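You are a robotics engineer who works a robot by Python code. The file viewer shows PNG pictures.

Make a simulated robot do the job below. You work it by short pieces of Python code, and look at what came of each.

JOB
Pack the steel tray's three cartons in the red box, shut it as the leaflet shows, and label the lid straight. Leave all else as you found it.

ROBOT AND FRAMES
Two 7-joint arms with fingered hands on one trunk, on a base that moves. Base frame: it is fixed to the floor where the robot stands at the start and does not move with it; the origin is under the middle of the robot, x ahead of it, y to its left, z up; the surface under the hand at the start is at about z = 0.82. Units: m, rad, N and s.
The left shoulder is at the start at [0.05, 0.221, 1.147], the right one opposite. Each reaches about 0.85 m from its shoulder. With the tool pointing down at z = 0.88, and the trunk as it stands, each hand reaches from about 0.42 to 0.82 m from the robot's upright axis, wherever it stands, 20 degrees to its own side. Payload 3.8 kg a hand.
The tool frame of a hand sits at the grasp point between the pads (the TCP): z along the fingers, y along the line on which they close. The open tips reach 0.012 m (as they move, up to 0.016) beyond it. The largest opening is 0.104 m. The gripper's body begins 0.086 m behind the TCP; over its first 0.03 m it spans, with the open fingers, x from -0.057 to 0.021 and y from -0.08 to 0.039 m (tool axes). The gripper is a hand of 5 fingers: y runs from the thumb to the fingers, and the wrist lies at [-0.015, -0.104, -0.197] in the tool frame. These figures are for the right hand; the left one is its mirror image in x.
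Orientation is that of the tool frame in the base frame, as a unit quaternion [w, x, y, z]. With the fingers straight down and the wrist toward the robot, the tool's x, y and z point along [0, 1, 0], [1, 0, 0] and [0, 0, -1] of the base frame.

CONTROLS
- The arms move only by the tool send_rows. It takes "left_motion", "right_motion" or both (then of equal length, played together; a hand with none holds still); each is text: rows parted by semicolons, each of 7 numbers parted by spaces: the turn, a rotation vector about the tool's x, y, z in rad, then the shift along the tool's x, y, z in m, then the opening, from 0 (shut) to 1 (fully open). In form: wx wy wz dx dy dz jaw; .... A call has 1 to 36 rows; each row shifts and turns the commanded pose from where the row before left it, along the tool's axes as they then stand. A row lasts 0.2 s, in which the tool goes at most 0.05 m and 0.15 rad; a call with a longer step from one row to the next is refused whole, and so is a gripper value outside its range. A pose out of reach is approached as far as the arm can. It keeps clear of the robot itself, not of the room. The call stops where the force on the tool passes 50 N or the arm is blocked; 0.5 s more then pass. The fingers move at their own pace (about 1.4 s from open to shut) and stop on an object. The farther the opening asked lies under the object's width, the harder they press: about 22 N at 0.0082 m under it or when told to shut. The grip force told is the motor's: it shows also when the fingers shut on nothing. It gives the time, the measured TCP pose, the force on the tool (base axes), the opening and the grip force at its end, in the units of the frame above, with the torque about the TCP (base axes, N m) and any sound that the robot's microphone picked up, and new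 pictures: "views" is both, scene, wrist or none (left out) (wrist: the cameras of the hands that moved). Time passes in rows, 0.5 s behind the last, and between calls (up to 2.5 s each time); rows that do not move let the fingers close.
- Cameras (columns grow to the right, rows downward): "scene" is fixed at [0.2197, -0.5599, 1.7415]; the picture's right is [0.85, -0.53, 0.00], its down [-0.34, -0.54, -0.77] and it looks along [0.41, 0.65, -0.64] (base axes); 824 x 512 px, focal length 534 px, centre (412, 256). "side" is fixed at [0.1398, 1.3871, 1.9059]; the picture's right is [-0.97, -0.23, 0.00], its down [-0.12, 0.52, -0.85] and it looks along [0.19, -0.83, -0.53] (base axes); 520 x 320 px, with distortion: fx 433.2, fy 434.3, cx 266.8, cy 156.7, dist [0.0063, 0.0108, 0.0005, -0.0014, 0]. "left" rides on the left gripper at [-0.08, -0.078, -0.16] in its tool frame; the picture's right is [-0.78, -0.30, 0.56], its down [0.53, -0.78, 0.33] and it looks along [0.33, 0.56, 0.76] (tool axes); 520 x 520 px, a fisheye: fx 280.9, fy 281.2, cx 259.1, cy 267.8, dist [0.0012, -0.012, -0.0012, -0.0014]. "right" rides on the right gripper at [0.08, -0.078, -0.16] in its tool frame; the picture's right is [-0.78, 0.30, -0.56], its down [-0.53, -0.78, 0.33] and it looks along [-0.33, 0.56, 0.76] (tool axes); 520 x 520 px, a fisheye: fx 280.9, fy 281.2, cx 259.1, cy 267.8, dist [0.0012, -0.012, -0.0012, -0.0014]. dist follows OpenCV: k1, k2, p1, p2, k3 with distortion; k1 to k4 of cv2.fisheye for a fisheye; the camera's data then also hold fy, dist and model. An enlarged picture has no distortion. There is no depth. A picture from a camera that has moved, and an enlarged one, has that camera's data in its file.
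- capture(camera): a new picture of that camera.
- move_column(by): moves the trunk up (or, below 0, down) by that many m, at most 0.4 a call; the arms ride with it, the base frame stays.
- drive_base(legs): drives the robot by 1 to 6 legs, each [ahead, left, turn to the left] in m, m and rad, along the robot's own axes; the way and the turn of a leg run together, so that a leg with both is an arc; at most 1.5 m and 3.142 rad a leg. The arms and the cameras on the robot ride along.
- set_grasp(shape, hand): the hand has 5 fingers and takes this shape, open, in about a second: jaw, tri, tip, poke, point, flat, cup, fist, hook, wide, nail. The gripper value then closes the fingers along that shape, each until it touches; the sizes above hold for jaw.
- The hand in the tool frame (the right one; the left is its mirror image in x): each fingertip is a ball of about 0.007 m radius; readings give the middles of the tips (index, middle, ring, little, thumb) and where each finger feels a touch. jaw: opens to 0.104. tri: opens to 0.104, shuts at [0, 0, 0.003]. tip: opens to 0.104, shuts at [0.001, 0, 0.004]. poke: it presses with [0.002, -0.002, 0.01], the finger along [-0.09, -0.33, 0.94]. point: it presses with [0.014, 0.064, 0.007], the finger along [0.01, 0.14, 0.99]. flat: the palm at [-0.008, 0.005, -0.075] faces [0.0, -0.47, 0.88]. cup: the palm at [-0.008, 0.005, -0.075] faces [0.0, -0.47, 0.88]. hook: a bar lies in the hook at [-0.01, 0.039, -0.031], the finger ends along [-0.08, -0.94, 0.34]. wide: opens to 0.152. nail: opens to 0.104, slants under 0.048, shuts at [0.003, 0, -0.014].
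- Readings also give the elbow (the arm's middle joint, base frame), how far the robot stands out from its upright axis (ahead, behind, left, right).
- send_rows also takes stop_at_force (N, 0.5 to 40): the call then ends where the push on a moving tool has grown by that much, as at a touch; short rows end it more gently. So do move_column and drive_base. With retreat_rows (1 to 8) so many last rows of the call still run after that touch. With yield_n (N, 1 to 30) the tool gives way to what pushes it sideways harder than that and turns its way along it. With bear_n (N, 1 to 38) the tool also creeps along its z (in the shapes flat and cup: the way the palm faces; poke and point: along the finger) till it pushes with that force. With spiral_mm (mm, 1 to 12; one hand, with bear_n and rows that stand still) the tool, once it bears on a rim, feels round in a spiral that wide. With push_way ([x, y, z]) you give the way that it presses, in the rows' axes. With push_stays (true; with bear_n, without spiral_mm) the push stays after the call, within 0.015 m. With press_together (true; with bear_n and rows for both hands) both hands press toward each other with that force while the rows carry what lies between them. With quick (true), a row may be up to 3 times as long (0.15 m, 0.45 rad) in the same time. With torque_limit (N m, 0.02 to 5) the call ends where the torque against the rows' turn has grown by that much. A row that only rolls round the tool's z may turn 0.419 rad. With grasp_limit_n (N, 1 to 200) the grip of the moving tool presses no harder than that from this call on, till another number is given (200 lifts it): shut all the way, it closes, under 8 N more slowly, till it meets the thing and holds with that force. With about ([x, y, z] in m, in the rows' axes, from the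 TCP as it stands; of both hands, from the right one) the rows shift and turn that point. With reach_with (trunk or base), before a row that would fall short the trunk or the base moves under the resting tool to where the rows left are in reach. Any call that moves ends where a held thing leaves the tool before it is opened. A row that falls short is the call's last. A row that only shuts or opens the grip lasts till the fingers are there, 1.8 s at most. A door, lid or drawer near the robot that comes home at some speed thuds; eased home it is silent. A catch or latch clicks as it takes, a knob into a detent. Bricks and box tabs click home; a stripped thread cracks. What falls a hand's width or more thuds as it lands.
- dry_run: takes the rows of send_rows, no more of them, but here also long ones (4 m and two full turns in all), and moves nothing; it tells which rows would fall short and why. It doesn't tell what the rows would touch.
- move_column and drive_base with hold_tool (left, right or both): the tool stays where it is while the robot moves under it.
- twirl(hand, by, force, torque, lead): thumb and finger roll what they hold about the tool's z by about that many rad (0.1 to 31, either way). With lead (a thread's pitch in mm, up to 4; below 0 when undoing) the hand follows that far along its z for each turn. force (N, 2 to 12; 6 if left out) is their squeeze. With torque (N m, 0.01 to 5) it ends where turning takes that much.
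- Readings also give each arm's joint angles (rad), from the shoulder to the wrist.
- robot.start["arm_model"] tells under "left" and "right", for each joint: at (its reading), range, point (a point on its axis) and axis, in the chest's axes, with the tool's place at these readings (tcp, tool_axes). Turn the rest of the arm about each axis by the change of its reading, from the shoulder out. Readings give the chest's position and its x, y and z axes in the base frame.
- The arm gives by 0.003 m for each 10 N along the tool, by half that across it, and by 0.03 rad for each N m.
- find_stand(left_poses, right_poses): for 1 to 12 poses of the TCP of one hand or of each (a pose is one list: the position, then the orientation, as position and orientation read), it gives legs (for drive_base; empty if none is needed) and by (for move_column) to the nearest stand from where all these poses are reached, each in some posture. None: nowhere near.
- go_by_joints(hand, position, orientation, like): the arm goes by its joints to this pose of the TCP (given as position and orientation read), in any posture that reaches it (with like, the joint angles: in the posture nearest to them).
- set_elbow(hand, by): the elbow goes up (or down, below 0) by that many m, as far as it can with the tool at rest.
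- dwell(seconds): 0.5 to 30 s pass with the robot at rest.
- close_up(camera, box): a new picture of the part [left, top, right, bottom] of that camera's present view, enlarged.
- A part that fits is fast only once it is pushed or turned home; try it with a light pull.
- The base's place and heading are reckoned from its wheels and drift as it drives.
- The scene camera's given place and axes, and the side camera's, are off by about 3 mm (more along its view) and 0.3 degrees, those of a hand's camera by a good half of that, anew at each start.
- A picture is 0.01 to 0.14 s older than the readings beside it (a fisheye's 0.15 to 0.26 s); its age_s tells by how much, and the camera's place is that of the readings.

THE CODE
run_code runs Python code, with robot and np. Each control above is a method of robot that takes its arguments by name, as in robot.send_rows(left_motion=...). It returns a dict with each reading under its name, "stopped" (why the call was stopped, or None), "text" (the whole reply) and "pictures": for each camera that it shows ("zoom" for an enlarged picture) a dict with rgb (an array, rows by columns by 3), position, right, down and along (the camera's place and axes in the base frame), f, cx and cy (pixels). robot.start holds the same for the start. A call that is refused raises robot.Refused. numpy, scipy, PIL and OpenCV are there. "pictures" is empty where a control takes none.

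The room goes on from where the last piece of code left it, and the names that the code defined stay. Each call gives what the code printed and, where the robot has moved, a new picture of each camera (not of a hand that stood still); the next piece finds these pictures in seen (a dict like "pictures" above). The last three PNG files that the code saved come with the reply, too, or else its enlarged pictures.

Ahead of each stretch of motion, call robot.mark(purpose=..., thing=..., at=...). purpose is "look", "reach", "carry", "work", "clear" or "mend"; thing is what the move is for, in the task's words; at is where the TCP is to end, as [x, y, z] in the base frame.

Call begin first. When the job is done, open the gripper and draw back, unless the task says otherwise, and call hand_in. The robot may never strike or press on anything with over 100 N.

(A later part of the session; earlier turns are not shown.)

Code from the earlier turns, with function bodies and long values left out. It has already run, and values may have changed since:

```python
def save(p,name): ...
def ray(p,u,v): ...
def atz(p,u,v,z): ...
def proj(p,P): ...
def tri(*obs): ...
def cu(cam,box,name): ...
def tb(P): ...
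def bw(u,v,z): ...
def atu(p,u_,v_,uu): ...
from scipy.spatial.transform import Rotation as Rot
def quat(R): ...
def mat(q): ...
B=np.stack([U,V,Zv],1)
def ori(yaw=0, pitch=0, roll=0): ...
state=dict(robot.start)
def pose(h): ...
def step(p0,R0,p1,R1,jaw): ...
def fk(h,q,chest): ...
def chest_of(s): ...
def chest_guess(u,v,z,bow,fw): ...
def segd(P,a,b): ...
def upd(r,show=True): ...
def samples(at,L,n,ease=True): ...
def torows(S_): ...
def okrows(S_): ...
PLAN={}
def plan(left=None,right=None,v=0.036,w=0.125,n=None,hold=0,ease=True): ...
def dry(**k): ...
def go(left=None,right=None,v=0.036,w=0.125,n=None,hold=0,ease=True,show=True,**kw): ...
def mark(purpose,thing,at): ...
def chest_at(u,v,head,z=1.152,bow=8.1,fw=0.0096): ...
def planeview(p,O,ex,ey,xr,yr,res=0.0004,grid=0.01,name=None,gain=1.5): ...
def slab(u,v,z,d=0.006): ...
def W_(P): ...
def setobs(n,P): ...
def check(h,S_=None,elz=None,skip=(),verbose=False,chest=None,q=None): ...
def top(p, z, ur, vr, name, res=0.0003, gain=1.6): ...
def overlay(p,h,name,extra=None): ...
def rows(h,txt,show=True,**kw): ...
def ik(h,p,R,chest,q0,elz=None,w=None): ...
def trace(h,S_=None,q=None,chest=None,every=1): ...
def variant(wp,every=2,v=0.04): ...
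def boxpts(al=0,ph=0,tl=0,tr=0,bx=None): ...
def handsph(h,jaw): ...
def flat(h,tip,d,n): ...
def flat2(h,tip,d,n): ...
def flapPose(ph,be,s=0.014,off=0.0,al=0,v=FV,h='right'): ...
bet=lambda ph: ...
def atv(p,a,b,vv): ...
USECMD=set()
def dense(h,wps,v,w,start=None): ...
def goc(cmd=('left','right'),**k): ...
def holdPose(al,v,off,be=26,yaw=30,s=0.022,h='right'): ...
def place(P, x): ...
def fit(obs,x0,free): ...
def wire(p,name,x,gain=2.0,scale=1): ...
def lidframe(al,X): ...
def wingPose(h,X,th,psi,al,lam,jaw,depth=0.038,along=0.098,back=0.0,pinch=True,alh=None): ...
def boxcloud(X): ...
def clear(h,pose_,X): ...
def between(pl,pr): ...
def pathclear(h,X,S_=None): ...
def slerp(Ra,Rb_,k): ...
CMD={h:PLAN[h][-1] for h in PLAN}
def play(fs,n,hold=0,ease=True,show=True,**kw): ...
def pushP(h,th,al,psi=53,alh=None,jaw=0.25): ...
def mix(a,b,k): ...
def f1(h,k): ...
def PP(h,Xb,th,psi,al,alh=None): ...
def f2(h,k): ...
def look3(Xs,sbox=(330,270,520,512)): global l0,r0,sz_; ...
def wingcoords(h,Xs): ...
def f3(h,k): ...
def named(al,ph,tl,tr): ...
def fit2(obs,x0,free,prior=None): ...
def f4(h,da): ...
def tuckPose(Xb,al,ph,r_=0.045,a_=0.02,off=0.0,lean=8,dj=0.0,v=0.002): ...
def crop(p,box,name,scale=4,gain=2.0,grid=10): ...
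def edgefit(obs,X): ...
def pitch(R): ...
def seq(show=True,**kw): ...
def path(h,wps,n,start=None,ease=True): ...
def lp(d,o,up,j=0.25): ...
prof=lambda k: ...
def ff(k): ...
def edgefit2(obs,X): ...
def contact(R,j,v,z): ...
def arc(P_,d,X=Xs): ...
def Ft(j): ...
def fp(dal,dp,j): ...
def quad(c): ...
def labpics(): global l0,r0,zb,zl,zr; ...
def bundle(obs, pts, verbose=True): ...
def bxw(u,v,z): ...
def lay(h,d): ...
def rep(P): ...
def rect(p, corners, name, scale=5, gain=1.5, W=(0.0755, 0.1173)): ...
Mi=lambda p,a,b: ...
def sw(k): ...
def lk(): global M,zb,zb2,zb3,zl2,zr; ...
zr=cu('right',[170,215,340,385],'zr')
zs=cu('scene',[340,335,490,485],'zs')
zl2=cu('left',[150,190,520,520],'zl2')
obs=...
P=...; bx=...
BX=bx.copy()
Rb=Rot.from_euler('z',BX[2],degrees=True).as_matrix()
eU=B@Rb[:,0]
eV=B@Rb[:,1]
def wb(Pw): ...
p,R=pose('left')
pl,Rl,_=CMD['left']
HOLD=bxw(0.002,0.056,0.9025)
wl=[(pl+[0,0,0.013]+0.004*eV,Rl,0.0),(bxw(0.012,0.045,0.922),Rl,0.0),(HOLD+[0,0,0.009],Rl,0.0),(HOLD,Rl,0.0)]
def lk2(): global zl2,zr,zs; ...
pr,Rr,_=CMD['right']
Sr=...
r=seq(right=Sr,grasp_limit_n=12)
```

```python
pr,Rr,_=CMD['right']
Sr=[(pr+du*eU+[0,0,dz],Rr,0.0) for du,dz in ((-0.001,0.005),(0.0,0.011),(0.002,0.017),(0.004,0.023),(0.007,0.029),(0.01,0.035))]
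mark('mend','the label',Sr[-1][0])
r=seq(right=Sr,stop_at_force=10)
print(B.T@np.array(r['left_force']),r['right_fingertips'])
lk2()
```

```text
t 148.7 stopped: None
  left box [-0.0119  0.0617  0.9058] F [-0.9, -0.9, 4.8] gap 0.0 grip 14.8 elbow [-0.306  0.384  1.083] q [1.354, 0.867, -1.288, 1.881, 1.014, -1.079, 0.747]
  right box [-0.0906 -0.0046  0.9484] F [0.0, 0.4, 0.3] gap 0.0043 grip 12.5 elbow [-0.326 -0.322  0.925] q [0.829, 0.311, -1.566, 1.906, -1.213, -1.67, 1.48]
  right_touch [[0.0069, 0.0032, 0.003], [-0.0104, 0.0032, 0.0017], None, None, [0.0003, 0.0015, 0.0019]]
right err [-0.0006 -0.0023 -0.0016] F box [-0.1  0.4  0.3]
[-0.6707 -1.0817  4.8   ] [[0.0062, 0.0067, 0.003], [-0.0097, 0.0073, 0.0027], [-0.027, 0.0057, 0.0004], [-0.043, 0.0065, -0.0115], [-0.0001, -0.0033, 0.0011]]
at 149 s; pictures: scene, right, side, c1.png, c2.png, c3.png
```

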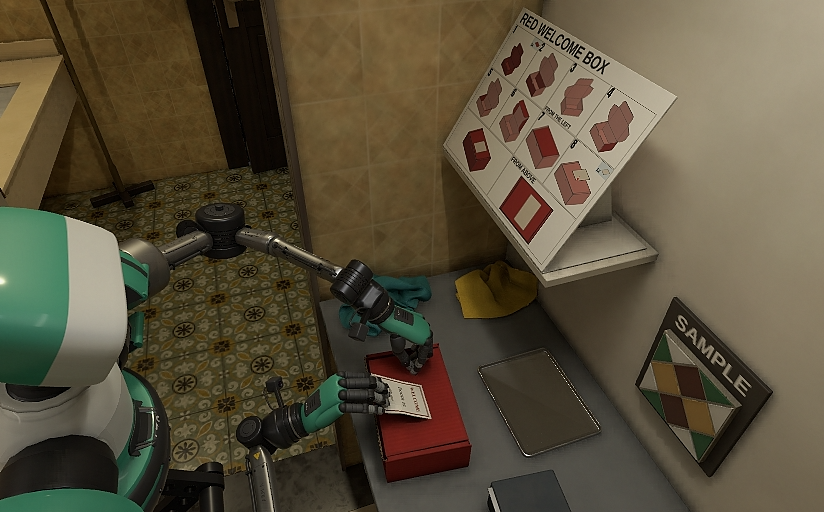

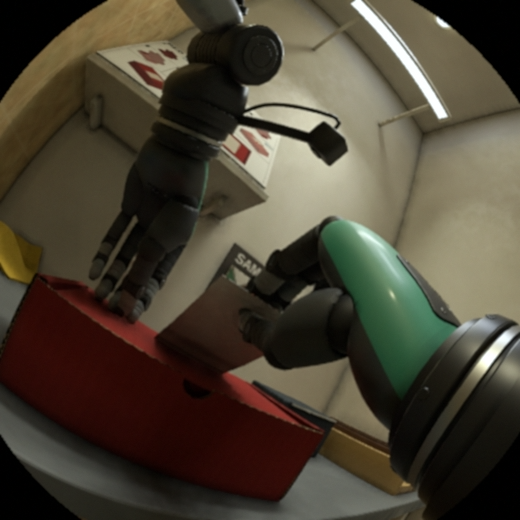

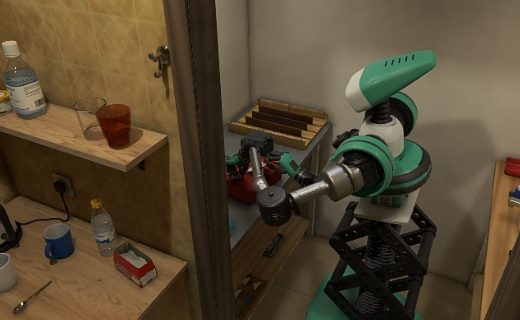

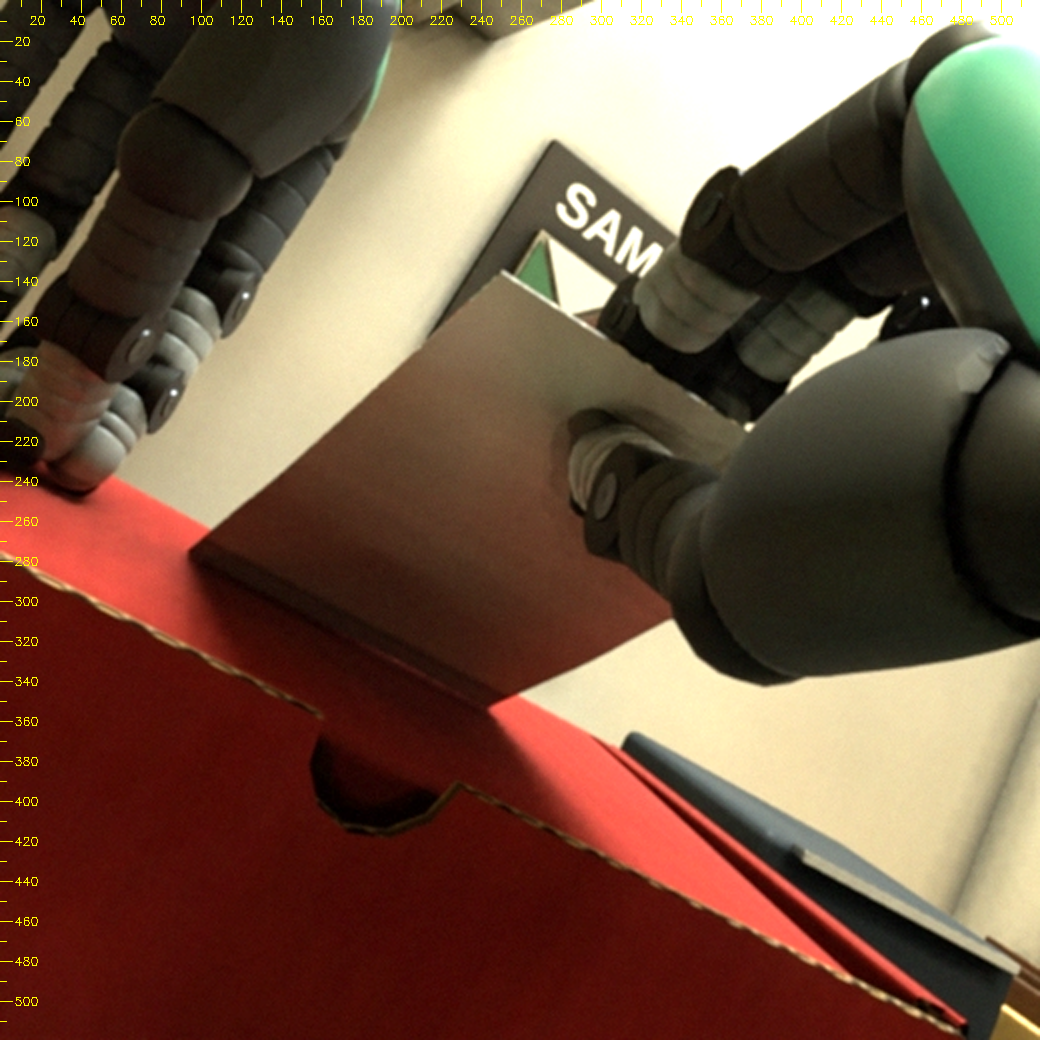

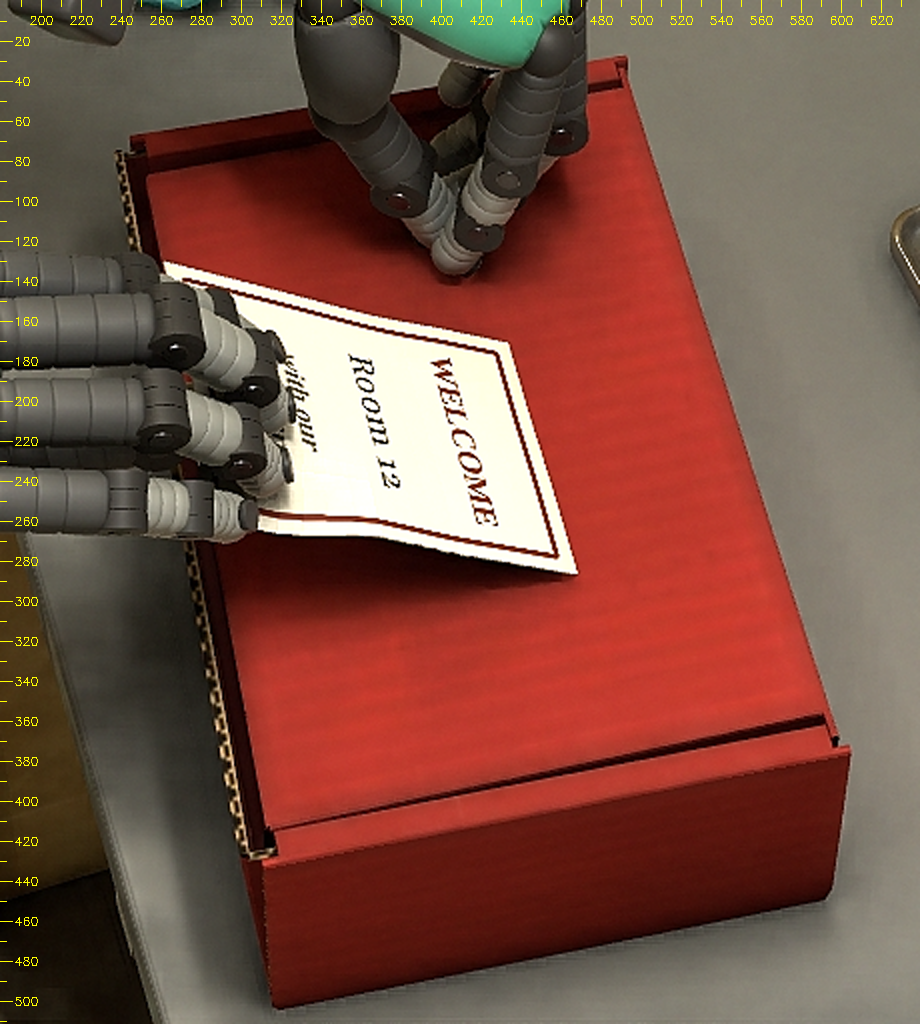

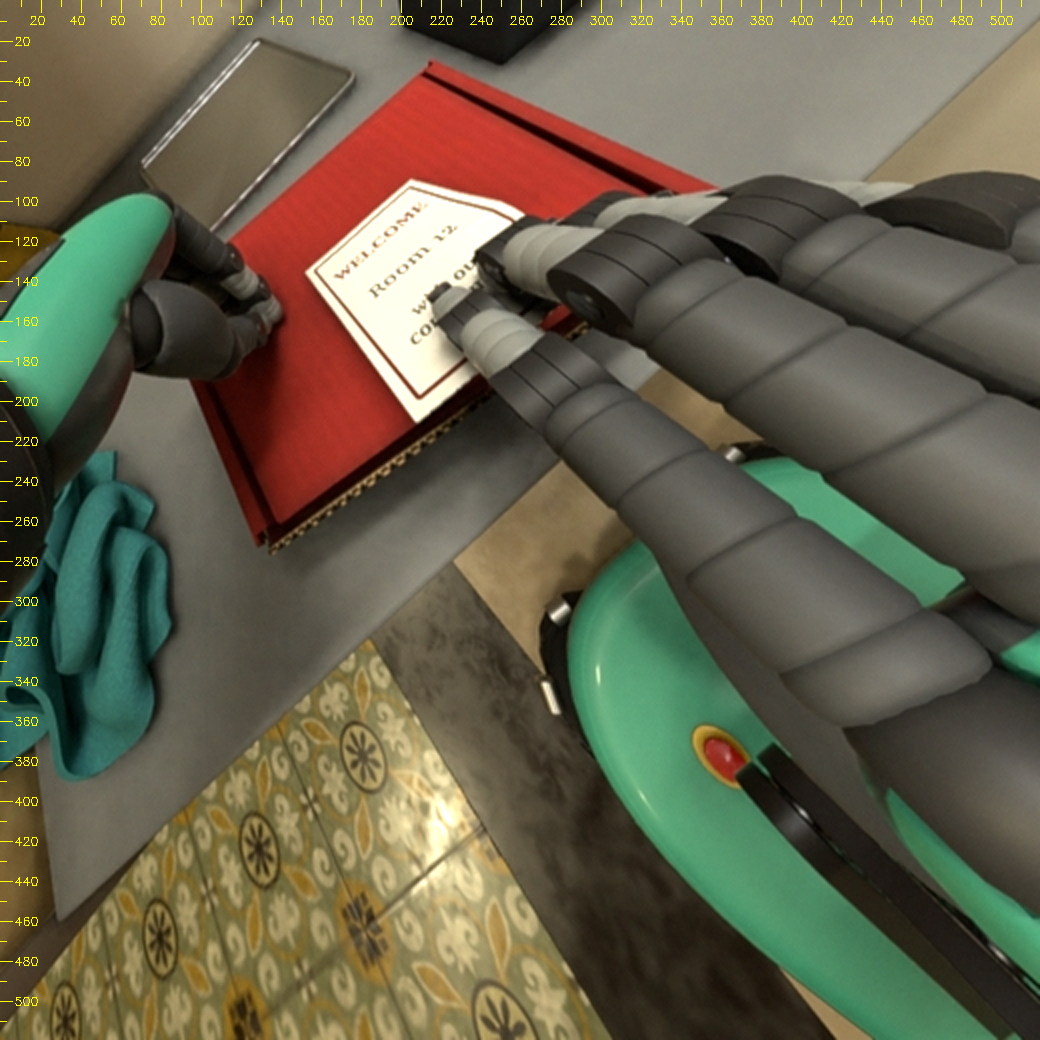

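```python
obs=[('s',zs,'FLt',244.8,68.3),('s',zs,'BLt',493.3,28.3),('s',zs,'BRt',605.3,374.8),('s',zs,'FRt',312.3,432.8),('s',zs,'FRb',316.3,503.8),('s',zs,'lFL',434.8,171.3),('s',zs,'lFR',468.8,286.8),('s',zs,'lNL',261.3,130.8),
 ('l',zl2,'BRt',214.8,30.3),('l',zl2,'FLt',128.3,272.8),('l',zl2,'lFL',152.3,136.3),('l',zl2,'lFR',205.3,89.3),('l',zl2,'lNL',207.8,211.3),('r',zr,'lNL',251.3,134.3),('r',zr,'lFL',94.3,276.3),('r',zr,'lFR',243.8,353.8),
 ('s',zs,'lHR',365,267.5),('l',zl2,'lHR',251,100)]
bx,P=bundle(obs,{'lNL':(-0.07,0.02,0.955),'lFL':(0.01,0.02,0.893),'lFR':(0.01,-0.057,0.893),'lHR':(-0.04,-0.057,0.93)}); rep(P)
BX=bx.copy(); Rb=Rot.from_euler('z',BX[2],degrees=True).as_matrix(); eU=B@Rb[:,0]; eV=B@Rb[:,1]
p,R=pose('right'); print('TCP',wb(p),'thumb',wb(p+R@np.array(state['right_fingertips'][4])),'touch',wb(p+R@np.array(state['right_touch'][4])),'axes',(Rb.T@B.T@R).round(3))
pl,Rl,_=CMD['left']; q0=state['left_joint angles']
for yaw in (-60,-75,-90):
    R2=ori(yaw+BX[2],0,-6*0)@Rot.from_euler('y',6,degrees=True).as_matrix()
    T=np.array(state['left_fingertips'])@(Rb.T@B.T@R2).T; print(yaw,T.round(4).tolist())
    P_=(bxw(0.011,-0.015,0.904),R2,0.0); PR_=(bxw(-0.034,-0.02,0.912),R,0.0)
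    print(between(P_,PR_),between(P_,(PR_[0]+[0,0,0.015],R,0.3)))
    check('left',[(pl*(1-k)+P_[0]*k,slerp(Rl,R2,k),0) for k in np.linspace(0,1,8)]+[(bxw(-0.045,-0.015,0.904),R2,0)],skip=('lid','walls'))
```

```text
box [-0.0226  0.0051 -7.2336  0.0754  0.1171  0.8929]
{'l': (array([-0.0001, -0.0009,  0.0017]), array([-0.08, -0.11,  0.09])), 'r': (array([ 0.    ,  0.0007, -0.0018]), array([0.09, 0.12, 0.15])), 's': (array([ 0.0003,  0.0005, -0.0006]), array([-0.16,  0.1 , -0.2 ]))}
res mm [('sFLt', 0.5), ('sBLt', 0.0), ('sBRt', 0.3), ('sFRt', 0.3), ('sFRb', 0.3), ('slFL', 0.4), ('slFR', 0.1), ('slNL', 0.5), ('lBRt', 0.4), ('lFLt', 0.4), ('llFL', 0.5), ('llFR', 0.2), ('llNL', 0.5), ('rlNL', 0.2), ('rlFL', 0.3), ('rlFR', 0.2), ('slHR', 0.7), ('llHR', 0.7)]
lNL [-0.0776  0.0209  0.9572]
lFL [0.0179 0.0232 0.8922]
lFR [ 0.0197 -0.0532  0.8929]
lHR [-0.0354 -0.0541  0.93  ]
far centre [ 0.0188 -0.015   0.8926] far yaw 1.31 side yaw 1.41 0.0765 0.1155
TCP [-0.0663 -0.0182  0.9484] thumb [-0.0663 -0.0185  0.9449] touch [-0.064  -0.0179  0.9492] axes [[-0.009  0.309  0.951]
 [ 0.999  0.032 -0.001]
 [-0.031  0.95  -0.31 ]]
-60 [[-0.0017, -0.0064, -0.0048], [0.0108, 0.004, -0.0011], [0.0261, 0.0115, 0.0025], [0.0382, 0.0167, 0.0163], [0.0013, 0.0001, -0.0007]]
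(0.012, 'thumb', 'finger') (-0.0, 'thumb', 'finger')
left {} ikerr 0.0 elbow end [-0.29   0.368  1.083] min z 1.081 q [ 1.39  0.79 -1.34  1.92  1.32 -1.   -0.1 ]
-75 [[-0.0033, -0.0058, -0.0048], [0.0115, 0.0011, -0.0011], [0.0282, 0.0044, 0.0025], [0.0412, 0.0063, 0.0163], [0.0013, -0.0003, -0.0007]]
(0.016, 'thumb', 'finger') (0.006, 'thumb', 'finger')
left {} ikerr 0.0 elbow end [-0.286  0.361  1.077] min z 1.077 q [ 1.37  0.76 -1.29  1.82  1.54 -1.04 -0.5 ]
-90 [[-0.0047, -0.0047, -0.0048], [0.0114, -0.0019, -0.0011], [0.0284, -0.0031, 0.0025], [0.0414, -0.0046, 0.0163], [0.0012, -0.0006, -0.0007]]
(0.014, 'finger', 'finger') (0.005, 'finger', 'finger')
left {} ikerr 0.0 elbow end [-0.277  0.347  1.072] min z 1.072 q [ 1.36  0.7  -1.25  1.7   1.71 -1.16 -0.85]
at 149 s; pictures: none, as the robot has not moved
```

```python
pr,Rr,_=CMD['right']; pm,Rm=pose('right'); pl,Rl,_=CMD['left']
Fc=bxw(0.0188,-0.015,0.8926); Q=Rot.from_euler('z',-1.35,degrees=True).as_matrix()
p1=Fc+Q@(pr-Fc)+(0.0565-0.0188)*eU-0.0040*eV; R1=Q@Rr
h0=pm[2]-0.892; d0=(Fc-pm)@eU; print(h0,d0)
def lay(h,dd): return (p1+np.array([0,0,h-h0])-dd*eU,R1,0.0)
def mid(k,dz): return (pr*(1-k)+p1*k+[0,0,dz],slerp(Rr,R1,k),0.0)
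Sr=[mid(0.03,0.004),mid(0.25,0.007),mid(0.6,0.007),mid(0.9,0.005),mid(1,0.0015),lay(h0-0.003,0.0015),lay(0.046,0.0055),lay(0.039,0.0085),lay(0.033,0.0107),lay(0.03,0.0115)]
RS2=ori(-20+BX[2]+5,0,-6)
Sl=path('left',[(pl+[0,0,0.016],Rl,0.0),(bxw(0.025,0.05,0.933),RS2,0.0),(bxw(0.036,0.035,0.93),RS2,0.0)],10)
print(min(between(a,b) for a,b in zip(Sl,Sr)))
mark('carry','the label',Sr[-1][0])
r=seq(right=Sr,left=Sl)
lk2()
```

```text
0.056400000000000006 0.08510520424293054
(0.047, 'cam', 'finger')
t 151.1 stopped: None
  left box [0.0193 0.0344 0.9299] F [0.3, 0.3, -0.3] gap 0.0 grip 15.2 elbow [-0.278  0.352  1.09 ] q [1.435, 0.735, -1.293, 1.721, 1.089, -1.107, 0.663]
  right box [-0.0634 -0.0091  0.9221] F [0.2, -0.1, -0.2] gap 0.0043 grip 11.9 elbow [-0.325 -0.32   0.928] q [0.84, 0.3, -1.564, 1.78, -1.196, -1.646, 1.58]
  right_touch [[0.0058, 0.0029, 0.0021], [-0.0113, 0.0034, 0.0023], None, None, [-0.0002, 0.0015, 0.0025]]
left err [ 0.0017 -0.0009 -0.0001] F box [ 0.2  0.4 -0.3]
right err [ 0.0009 -0.0015 -0.0015] F box [ 0.2 -0.1 -0.2]
at 151 s; pictures: scene, right, left, side, c1.png, c2.png, c3.png
```

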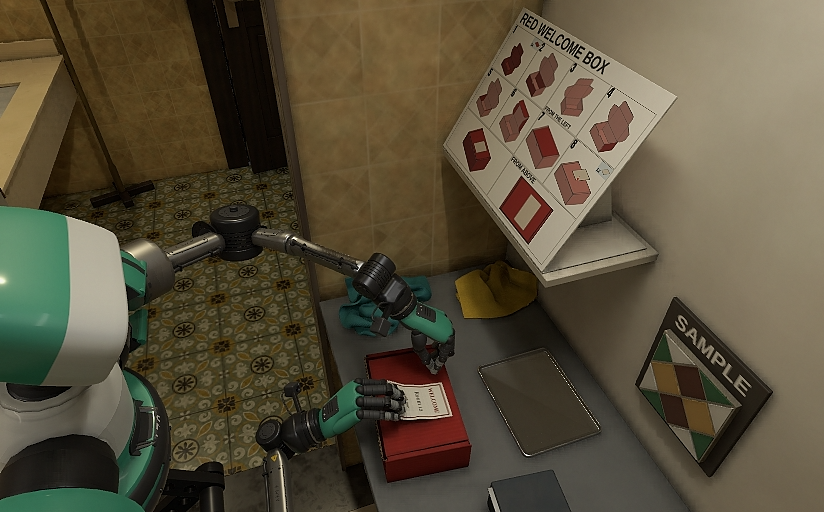

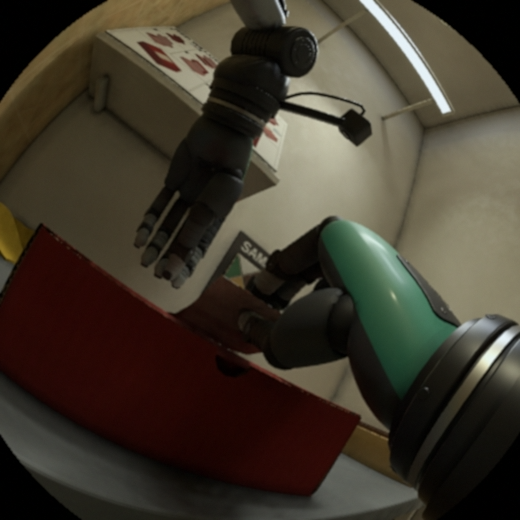

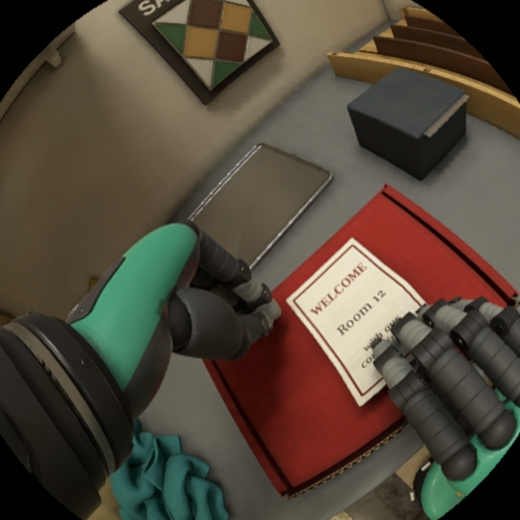

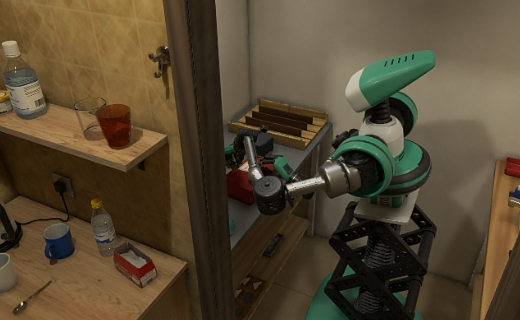

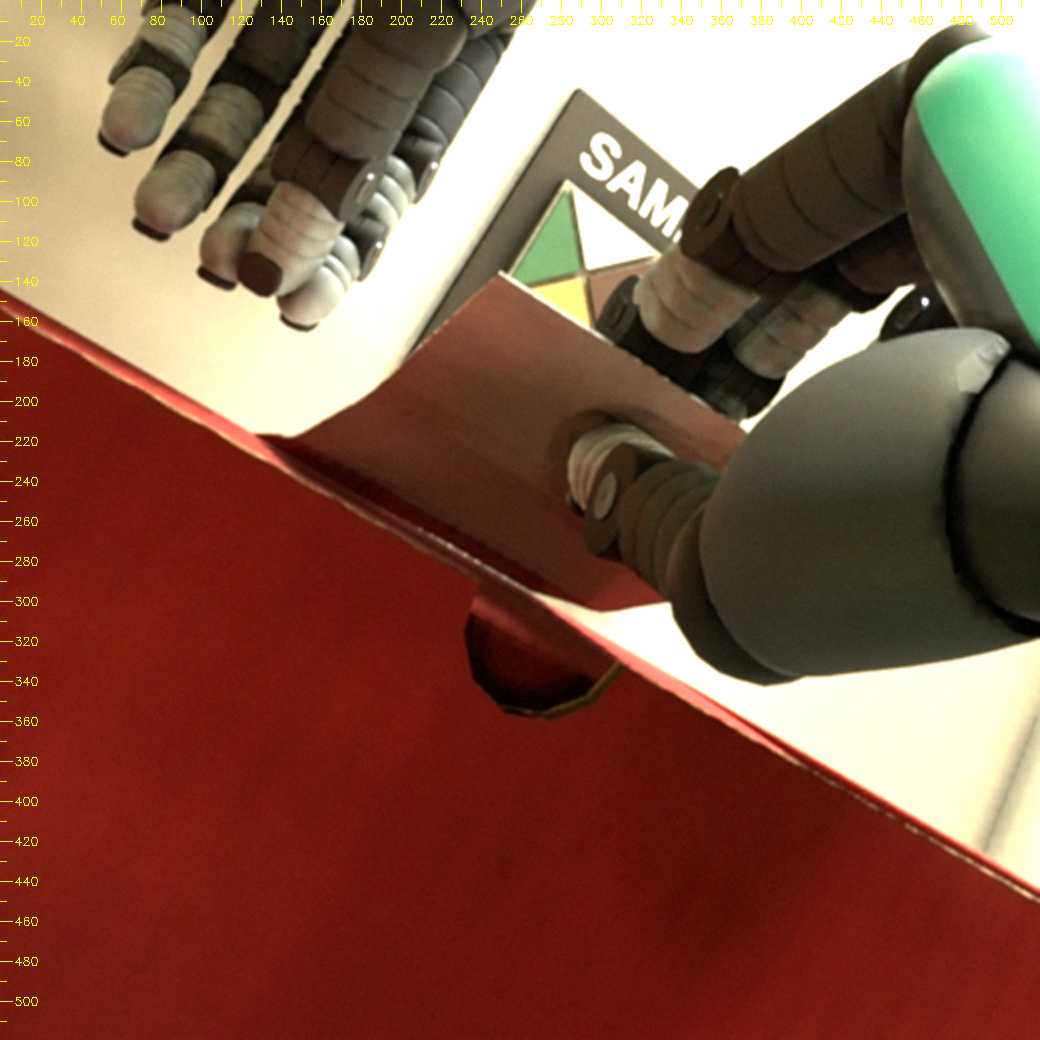

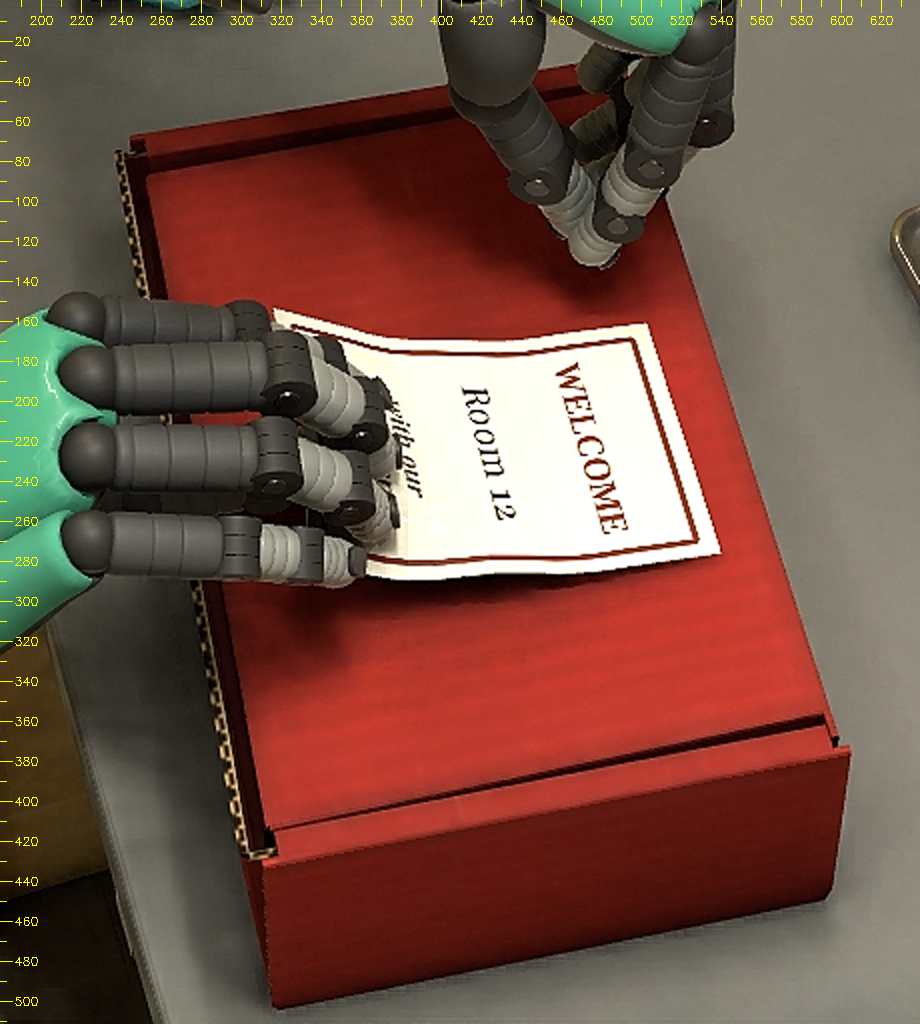

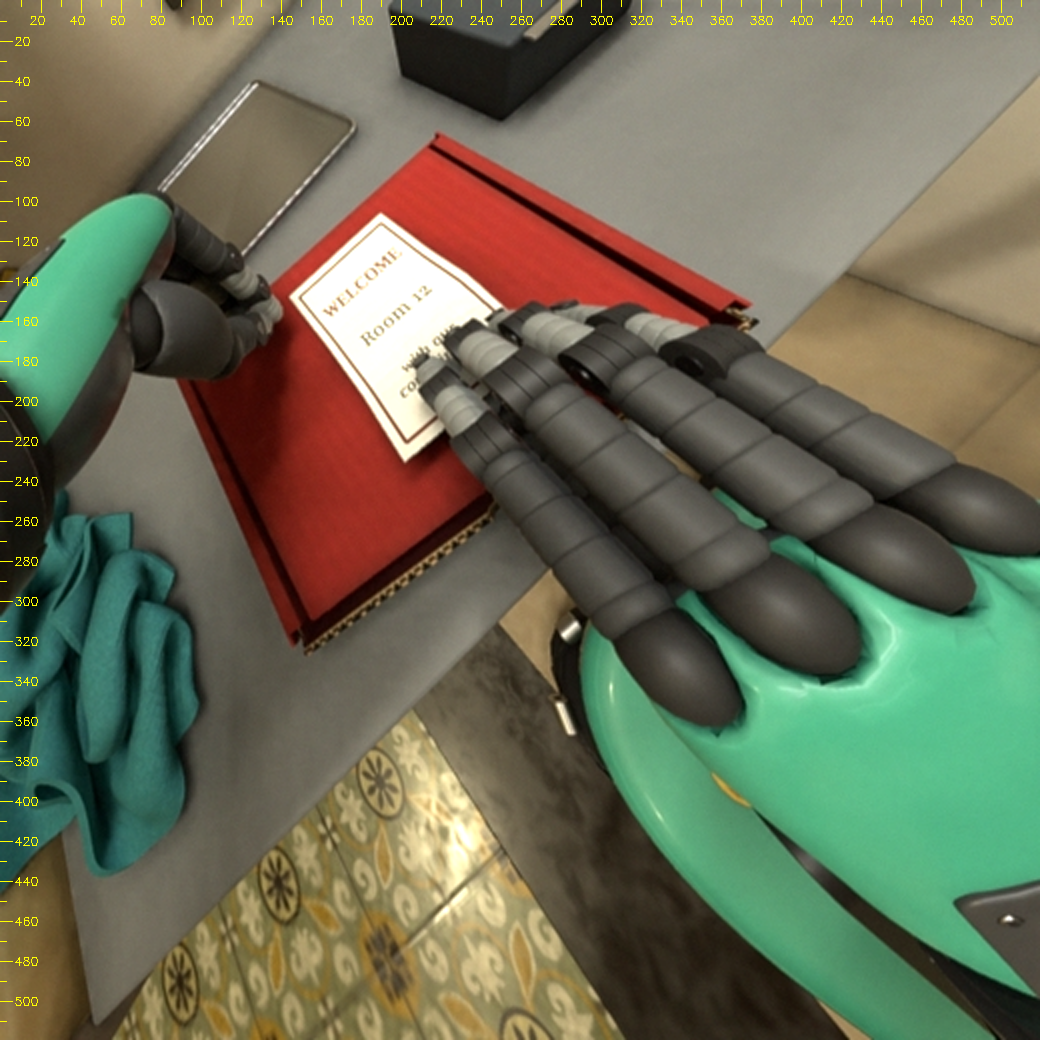

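```python
obs=[('s',zs,'FLt',244.8,68.3),('s',zs,'BLt',493.3,28.3),('s',zs,'BRt',605.3,374.8),('s',zs,'FRt',312.3,432.8),('s',zs,'FRb',316.3,503.8),('s',zs,'lFL',503.3,161.3),('s',zs,'lFR',540.3,276.3),('s',zs,'lNL',316.3,153.8),
 ('l',zl2,'BRt',218.3,65.8),('l',zl2,'FLt',146,324.5),('l',zl2,'FRt',376,152),('l',zl2,'lFL',144.3,147.8),('l',zl2,'lFR',190.3,106),('l',zl2,'lNL',202.3,230.5),('r',zr,'lNL',249.5,135.5)]
bx,P=bundle(obs,{'lNL':(-0.05,0.02,0.93),'lFL':(0.056,0.02,0.893),'lFR':(0.056,-0.057,0.893)}); rep(P)
SC={'FLt':(zs,244.8,68.3),'BLt':(zs,493.3,28.3),'BRt':(zs,605.3,374.8),'FRt':(zs,312.3,432.8)}
zb3=cu('scene',[372,362,478,468],'zb3'); M=rect(zb3,SC,'c1')
```

```text
box [-0.0227  0.0051 -7.1469  0.0755  0.1172  0.8925]
{'l': (array([0.    , 0.0003, 0.0015]), array([-0.14, -0.11,  0.16])), 'r': (array([-0.    , -0.0002, -0.0005]), array([ 0.02,  0.03, -0.02])), 's': (array([ 0.0001, -0.0001, -0.001 ]), array([-0.14,  0.08, -0.17]))}
res mm [('sFLt', 0.2), ('sBLt', 0.2), ('sBRt', 0.2), ('sFRt', 0.3), ('sFRb', 0.2), ('slFL', 0.0), ('slFR', 0.0), ('slNL', 0.2), ('lBRt', 0.3), ('lFLt', 0.1), ('lFRt', 0.1), ('llFL', 0.0), ('llFR', 0.0), ('llNL', 0.2), ('rlNL', 0.0)]
lNL [-0.0484  0.0188  0.9318]
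lFL [0.057  0.0195 0.895 ]
lFR [ 0.0578 -0.0565  0.8952]
far centre [ 0.0574 -0.0185  0.8951] far yaw 0.6 side yaw 0.38 0.076 0.1117
at 151 s; pictures: zb3.png, c1.png
```

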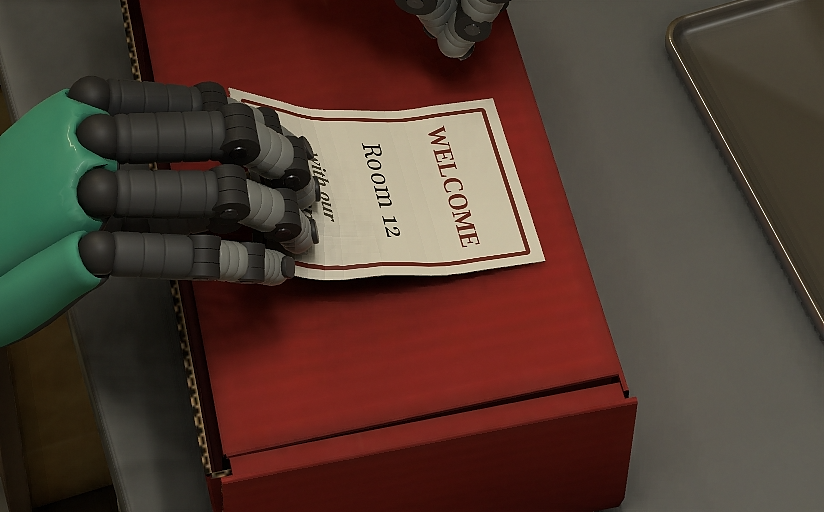

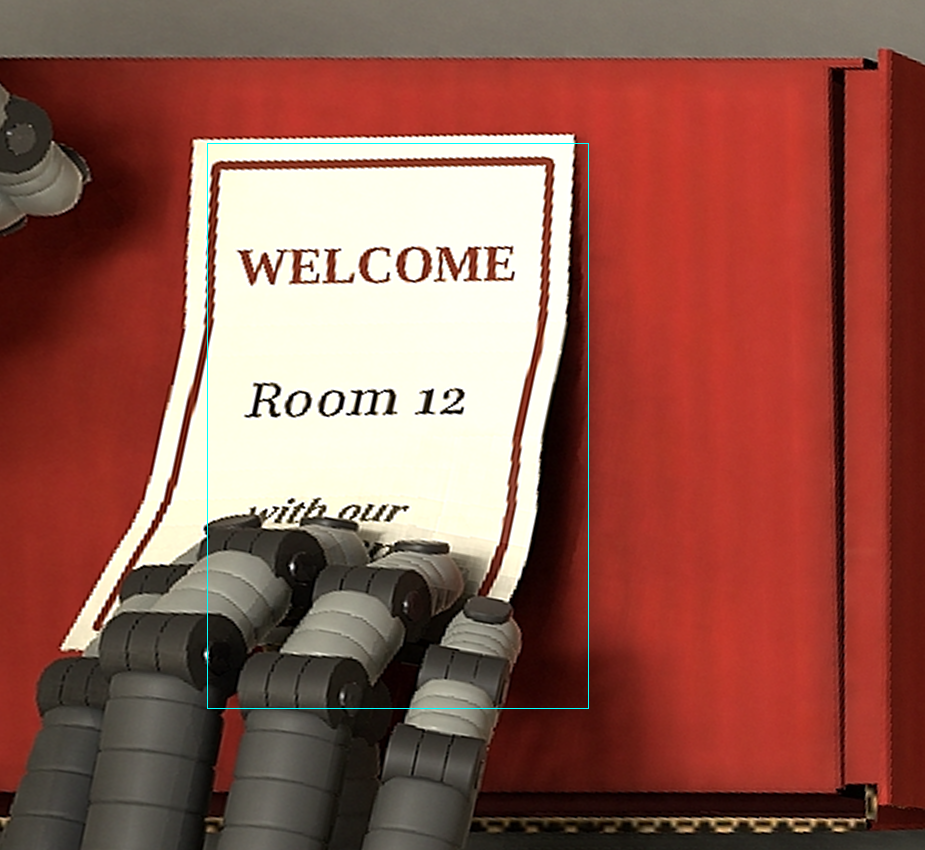

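```python
BX=bx.copy(); Rb=Rot.from_euler('z',BX[2],degrees=True).as_matrix(); eU=B@Rb[:,0]; eV=B@Rb[:,1]
pl,Rl,_=CMD['left']; pr,Rr,_=CMD['right']
A=bxw(0.032,-0.0265,0.919)
Sl=[(0.8*pl+0.2*A+[0,0,0.001],Rl,0.0),(0.45*pl+0.55*A+[0,0,0.002],Rl,0.0),(0.12*pl+0.88*A+[0,0,0.002],Rl,0.0),(A,Rl,0.0),(A-[0,0,0.003],Rl,0.0),(A-[0,0,0.0065],Rl,0.0),(A-[0,0,0.0095],Rl,0.0),(A-[0,0,0.012],Rl,0.0),(A-[0,0,0.014],Rl,0.0)]
Sr=[(pr-[0,0,d]-b*eU,Rr,0.0) for d,b in ((0,0),(0,0),(0,0),(0.0005,0.0002),(0.0015,0.0006),(0.003,0.001),(0.0042,0.0012),(0.0045,0.0012),(0.0045,0.0012))]
mark('work','the label',Sl[-1][0])
r=seq(left=Sl,right=Sr)
zb3=cu('scene',[372,362,478,468],'zb3'); zs=cu('scene',[340,335,490,485],'zs'); zr=cu('right',[130,215,340,425],'zr'); M=rect(zb3,SC,'c1'); crop(zr,(0,0,520,400),'c2',2,gain=2.5,grid=10)
```

```text
t 153.4 stopped: None
  left box [ 0.0071 -0.0263  0.9067] F [0.6, 0.2, 5.6] gap 0.0 grip 14.9 elbow [-0.258  0.32   1.073] q [1.403, 0.588, -1.326, 1.698, 0.96, -1.124, 0.796]
  right box [-0.064  -0.0098  0.9167] F [-0.1, 0.0, -0.3] gap 0.0032 grip 12.2 elbow [-0.326 -0.319  0.929] q [0.833, 0.295, -1.567, 1.768, -1.201, -1.646, 1.59]
  right_touch [[0.007, 0.0032, 0.0029], [-0.0097, 0.003, 0.0012], None, None, [0.0008, 0.0018, 0.0016]]
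left err [ 0.0013 -0.0011  0.0017] F box [0.5 0.3 5.6]
right err [ 0.0016 -0.0023 -0.0024] F box [-0.1 -0.  -0.3]
at 153 s; pictures: scene, right, left, side, zr.png, c1.png, c2.png
```

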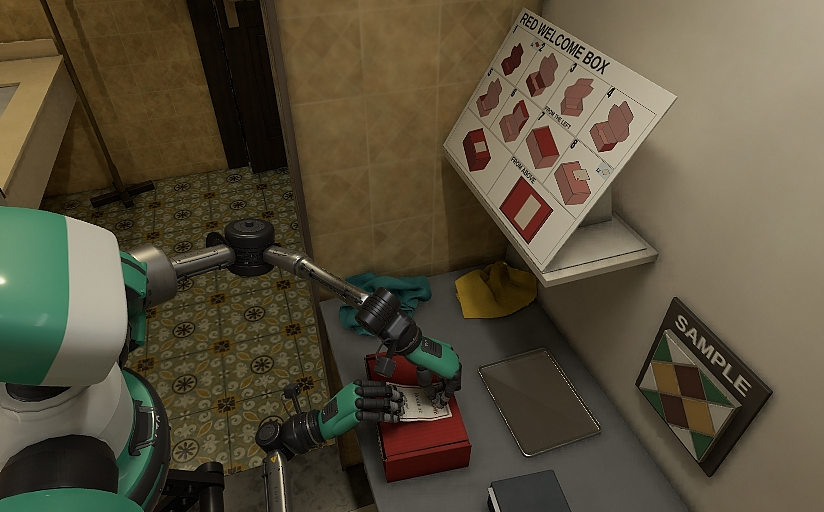

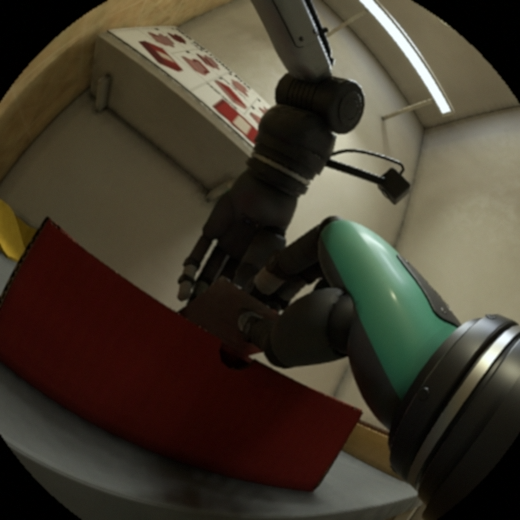

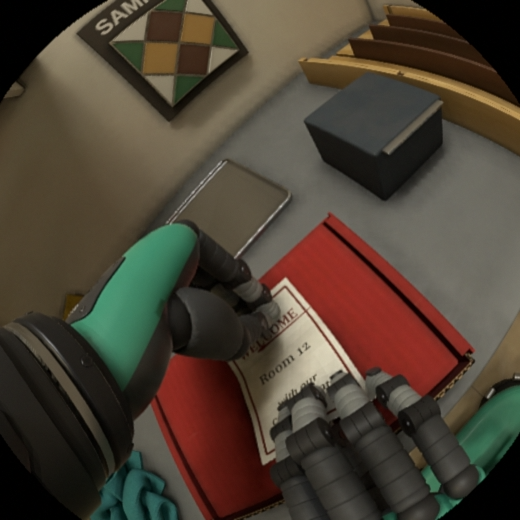

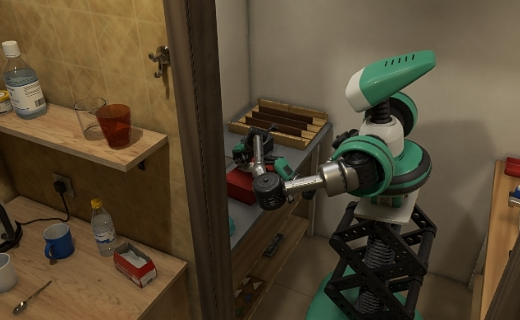

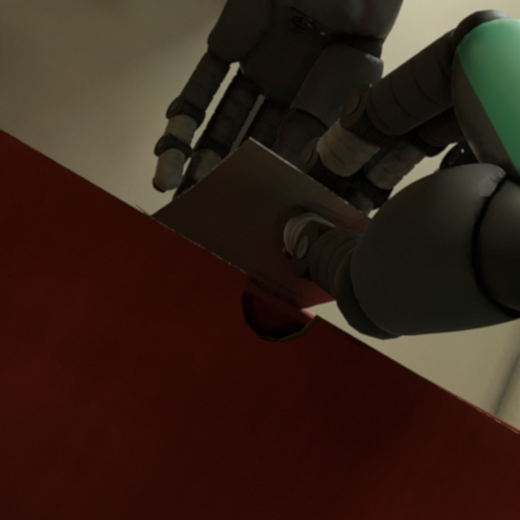

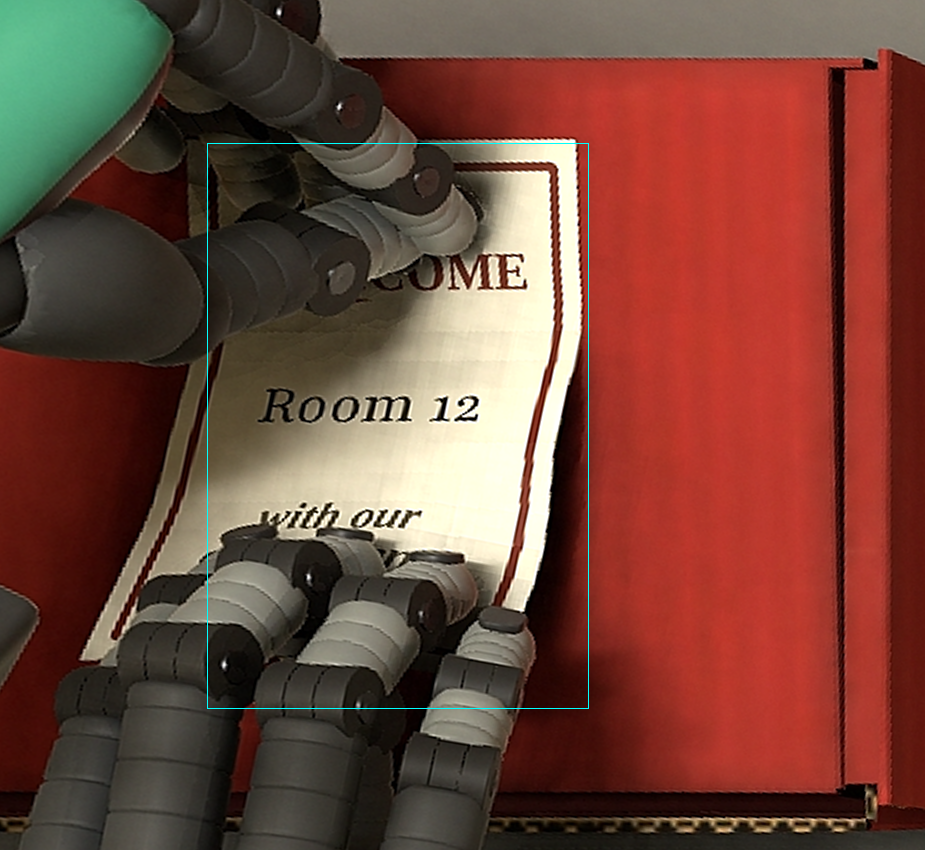

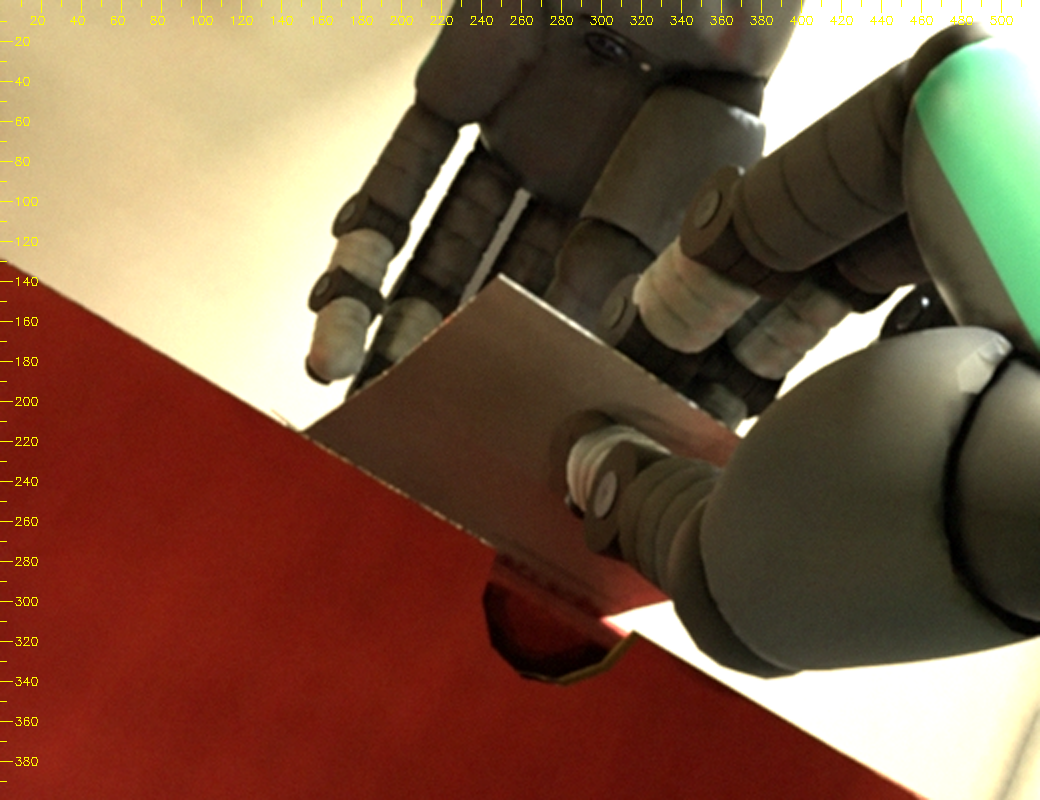

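```python
pr,Rr,_=CMD['right']; pl,Rl,_=CMD['left']
def op(j,back=0.0,up=0.0): return (pr+Rr[:,1]*(0.052*j+0.001)-back*eU+[0,0,up],Rr,j)
Sr=[op(0.1),op(0.21),op(0.32,0.001)]
print([between(CMD['left'],P_) for P_ in Sr])
mark('work','the label',pl-[0,0,0.003])
r=rows('left','; '.join(['0 0 0 0 0 0 0']*5),bear_n=16,push_stays=True)
mark('clear','the label',Sr[-1][0])
r=seq(right=Sr)
print(B.T@np.array(r['left_force']),r['right_fingertips'])
def lk3():
    global zb3,zs,zr,M
    zb3=cu('scene',[372,362,478,468],'zb3'); zs=cu('scene',[340,335,490,485],'zs'); zr=cu('right',[130,215,340,425],'zr'); M=rect(zb3,SC,'c1'); crop(zr,(0,0,520,420),'c2',2,gain=2.5,grid=10); crop(zs,(180,0,640,512),'c3',2,gain=1.5,grid=10)
lk3()
```

```text
[(0.019, 'thumb', 'finger'), (0.012, 'thumb', 'finger'), (0.004, 'thumb', 'finger')]
t 154.6 stopped: None
  left box [ 0.0087 -0.0268  0.9074] F [0.0, 1.5, 16.4] gap 0.0 grip 14.8 elbow [-0.256  0.318  1.073] q [1.398, 0.588, -1.325, 1.7, 0.949, -1.115, 0.798]
  right box [-0.0641 -0.0095  0.9174] F [2.3, -0.5, -2.5] gap 0.003 grip 11.8 elbow [-0.326 -0.319  0.929] q [0.833, 0.297, -1.567, 1.768, -1.201, -1.644, 1.59]
  left_touch [None, None, [0.0326, 0.001, 0.0069], None, None]
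  right_touch [[0.0069, 0.0039, 0.002], [-0.0112, 0.0018, 0.0025], None, None, [-0.0001, 0.0019, 0.0021]]
t 156.4 stopped: None
  left box [ 0.0085 -0.0269  0.9073] F [1.2, 1.3, 16.2] gap 0.0 grip 14.9 elbow [-0.256  0.318  1.073] q [1.398, 0.588, -1.325, 1.7, 0.948, -1.115, 0.798]
  right box [-0.0607 -0.0096  0.9331] F [-0.3, 1.2, 0.7] gap 0.0375 grip 0.0 elbow [-0.323 -0.32   0.928] q [0.848, 0.304, -1.543, 1.803, -1.182, -1.632, 1.555]
  right_touch [None, None, None, None, [-0.0001, -0.0228, 0.0046]]
right err [ 0.0003 -0.002  -0.0028] F box [-0.6  1.1  0.7]
[ 0.8714  1.5397 16.2   ] [[0.0058, 0.0231, 0.0035], [-0.0104, 0.0237, 0.0035], [-0.0274, 0.024, 0.0004], [-0.0416, 0.026, -0.0119], [0.0005, -0.0307, 0.0021]]
at 156 s; pictures: scene, right, side, c1.png, c2.png, c3.png
```

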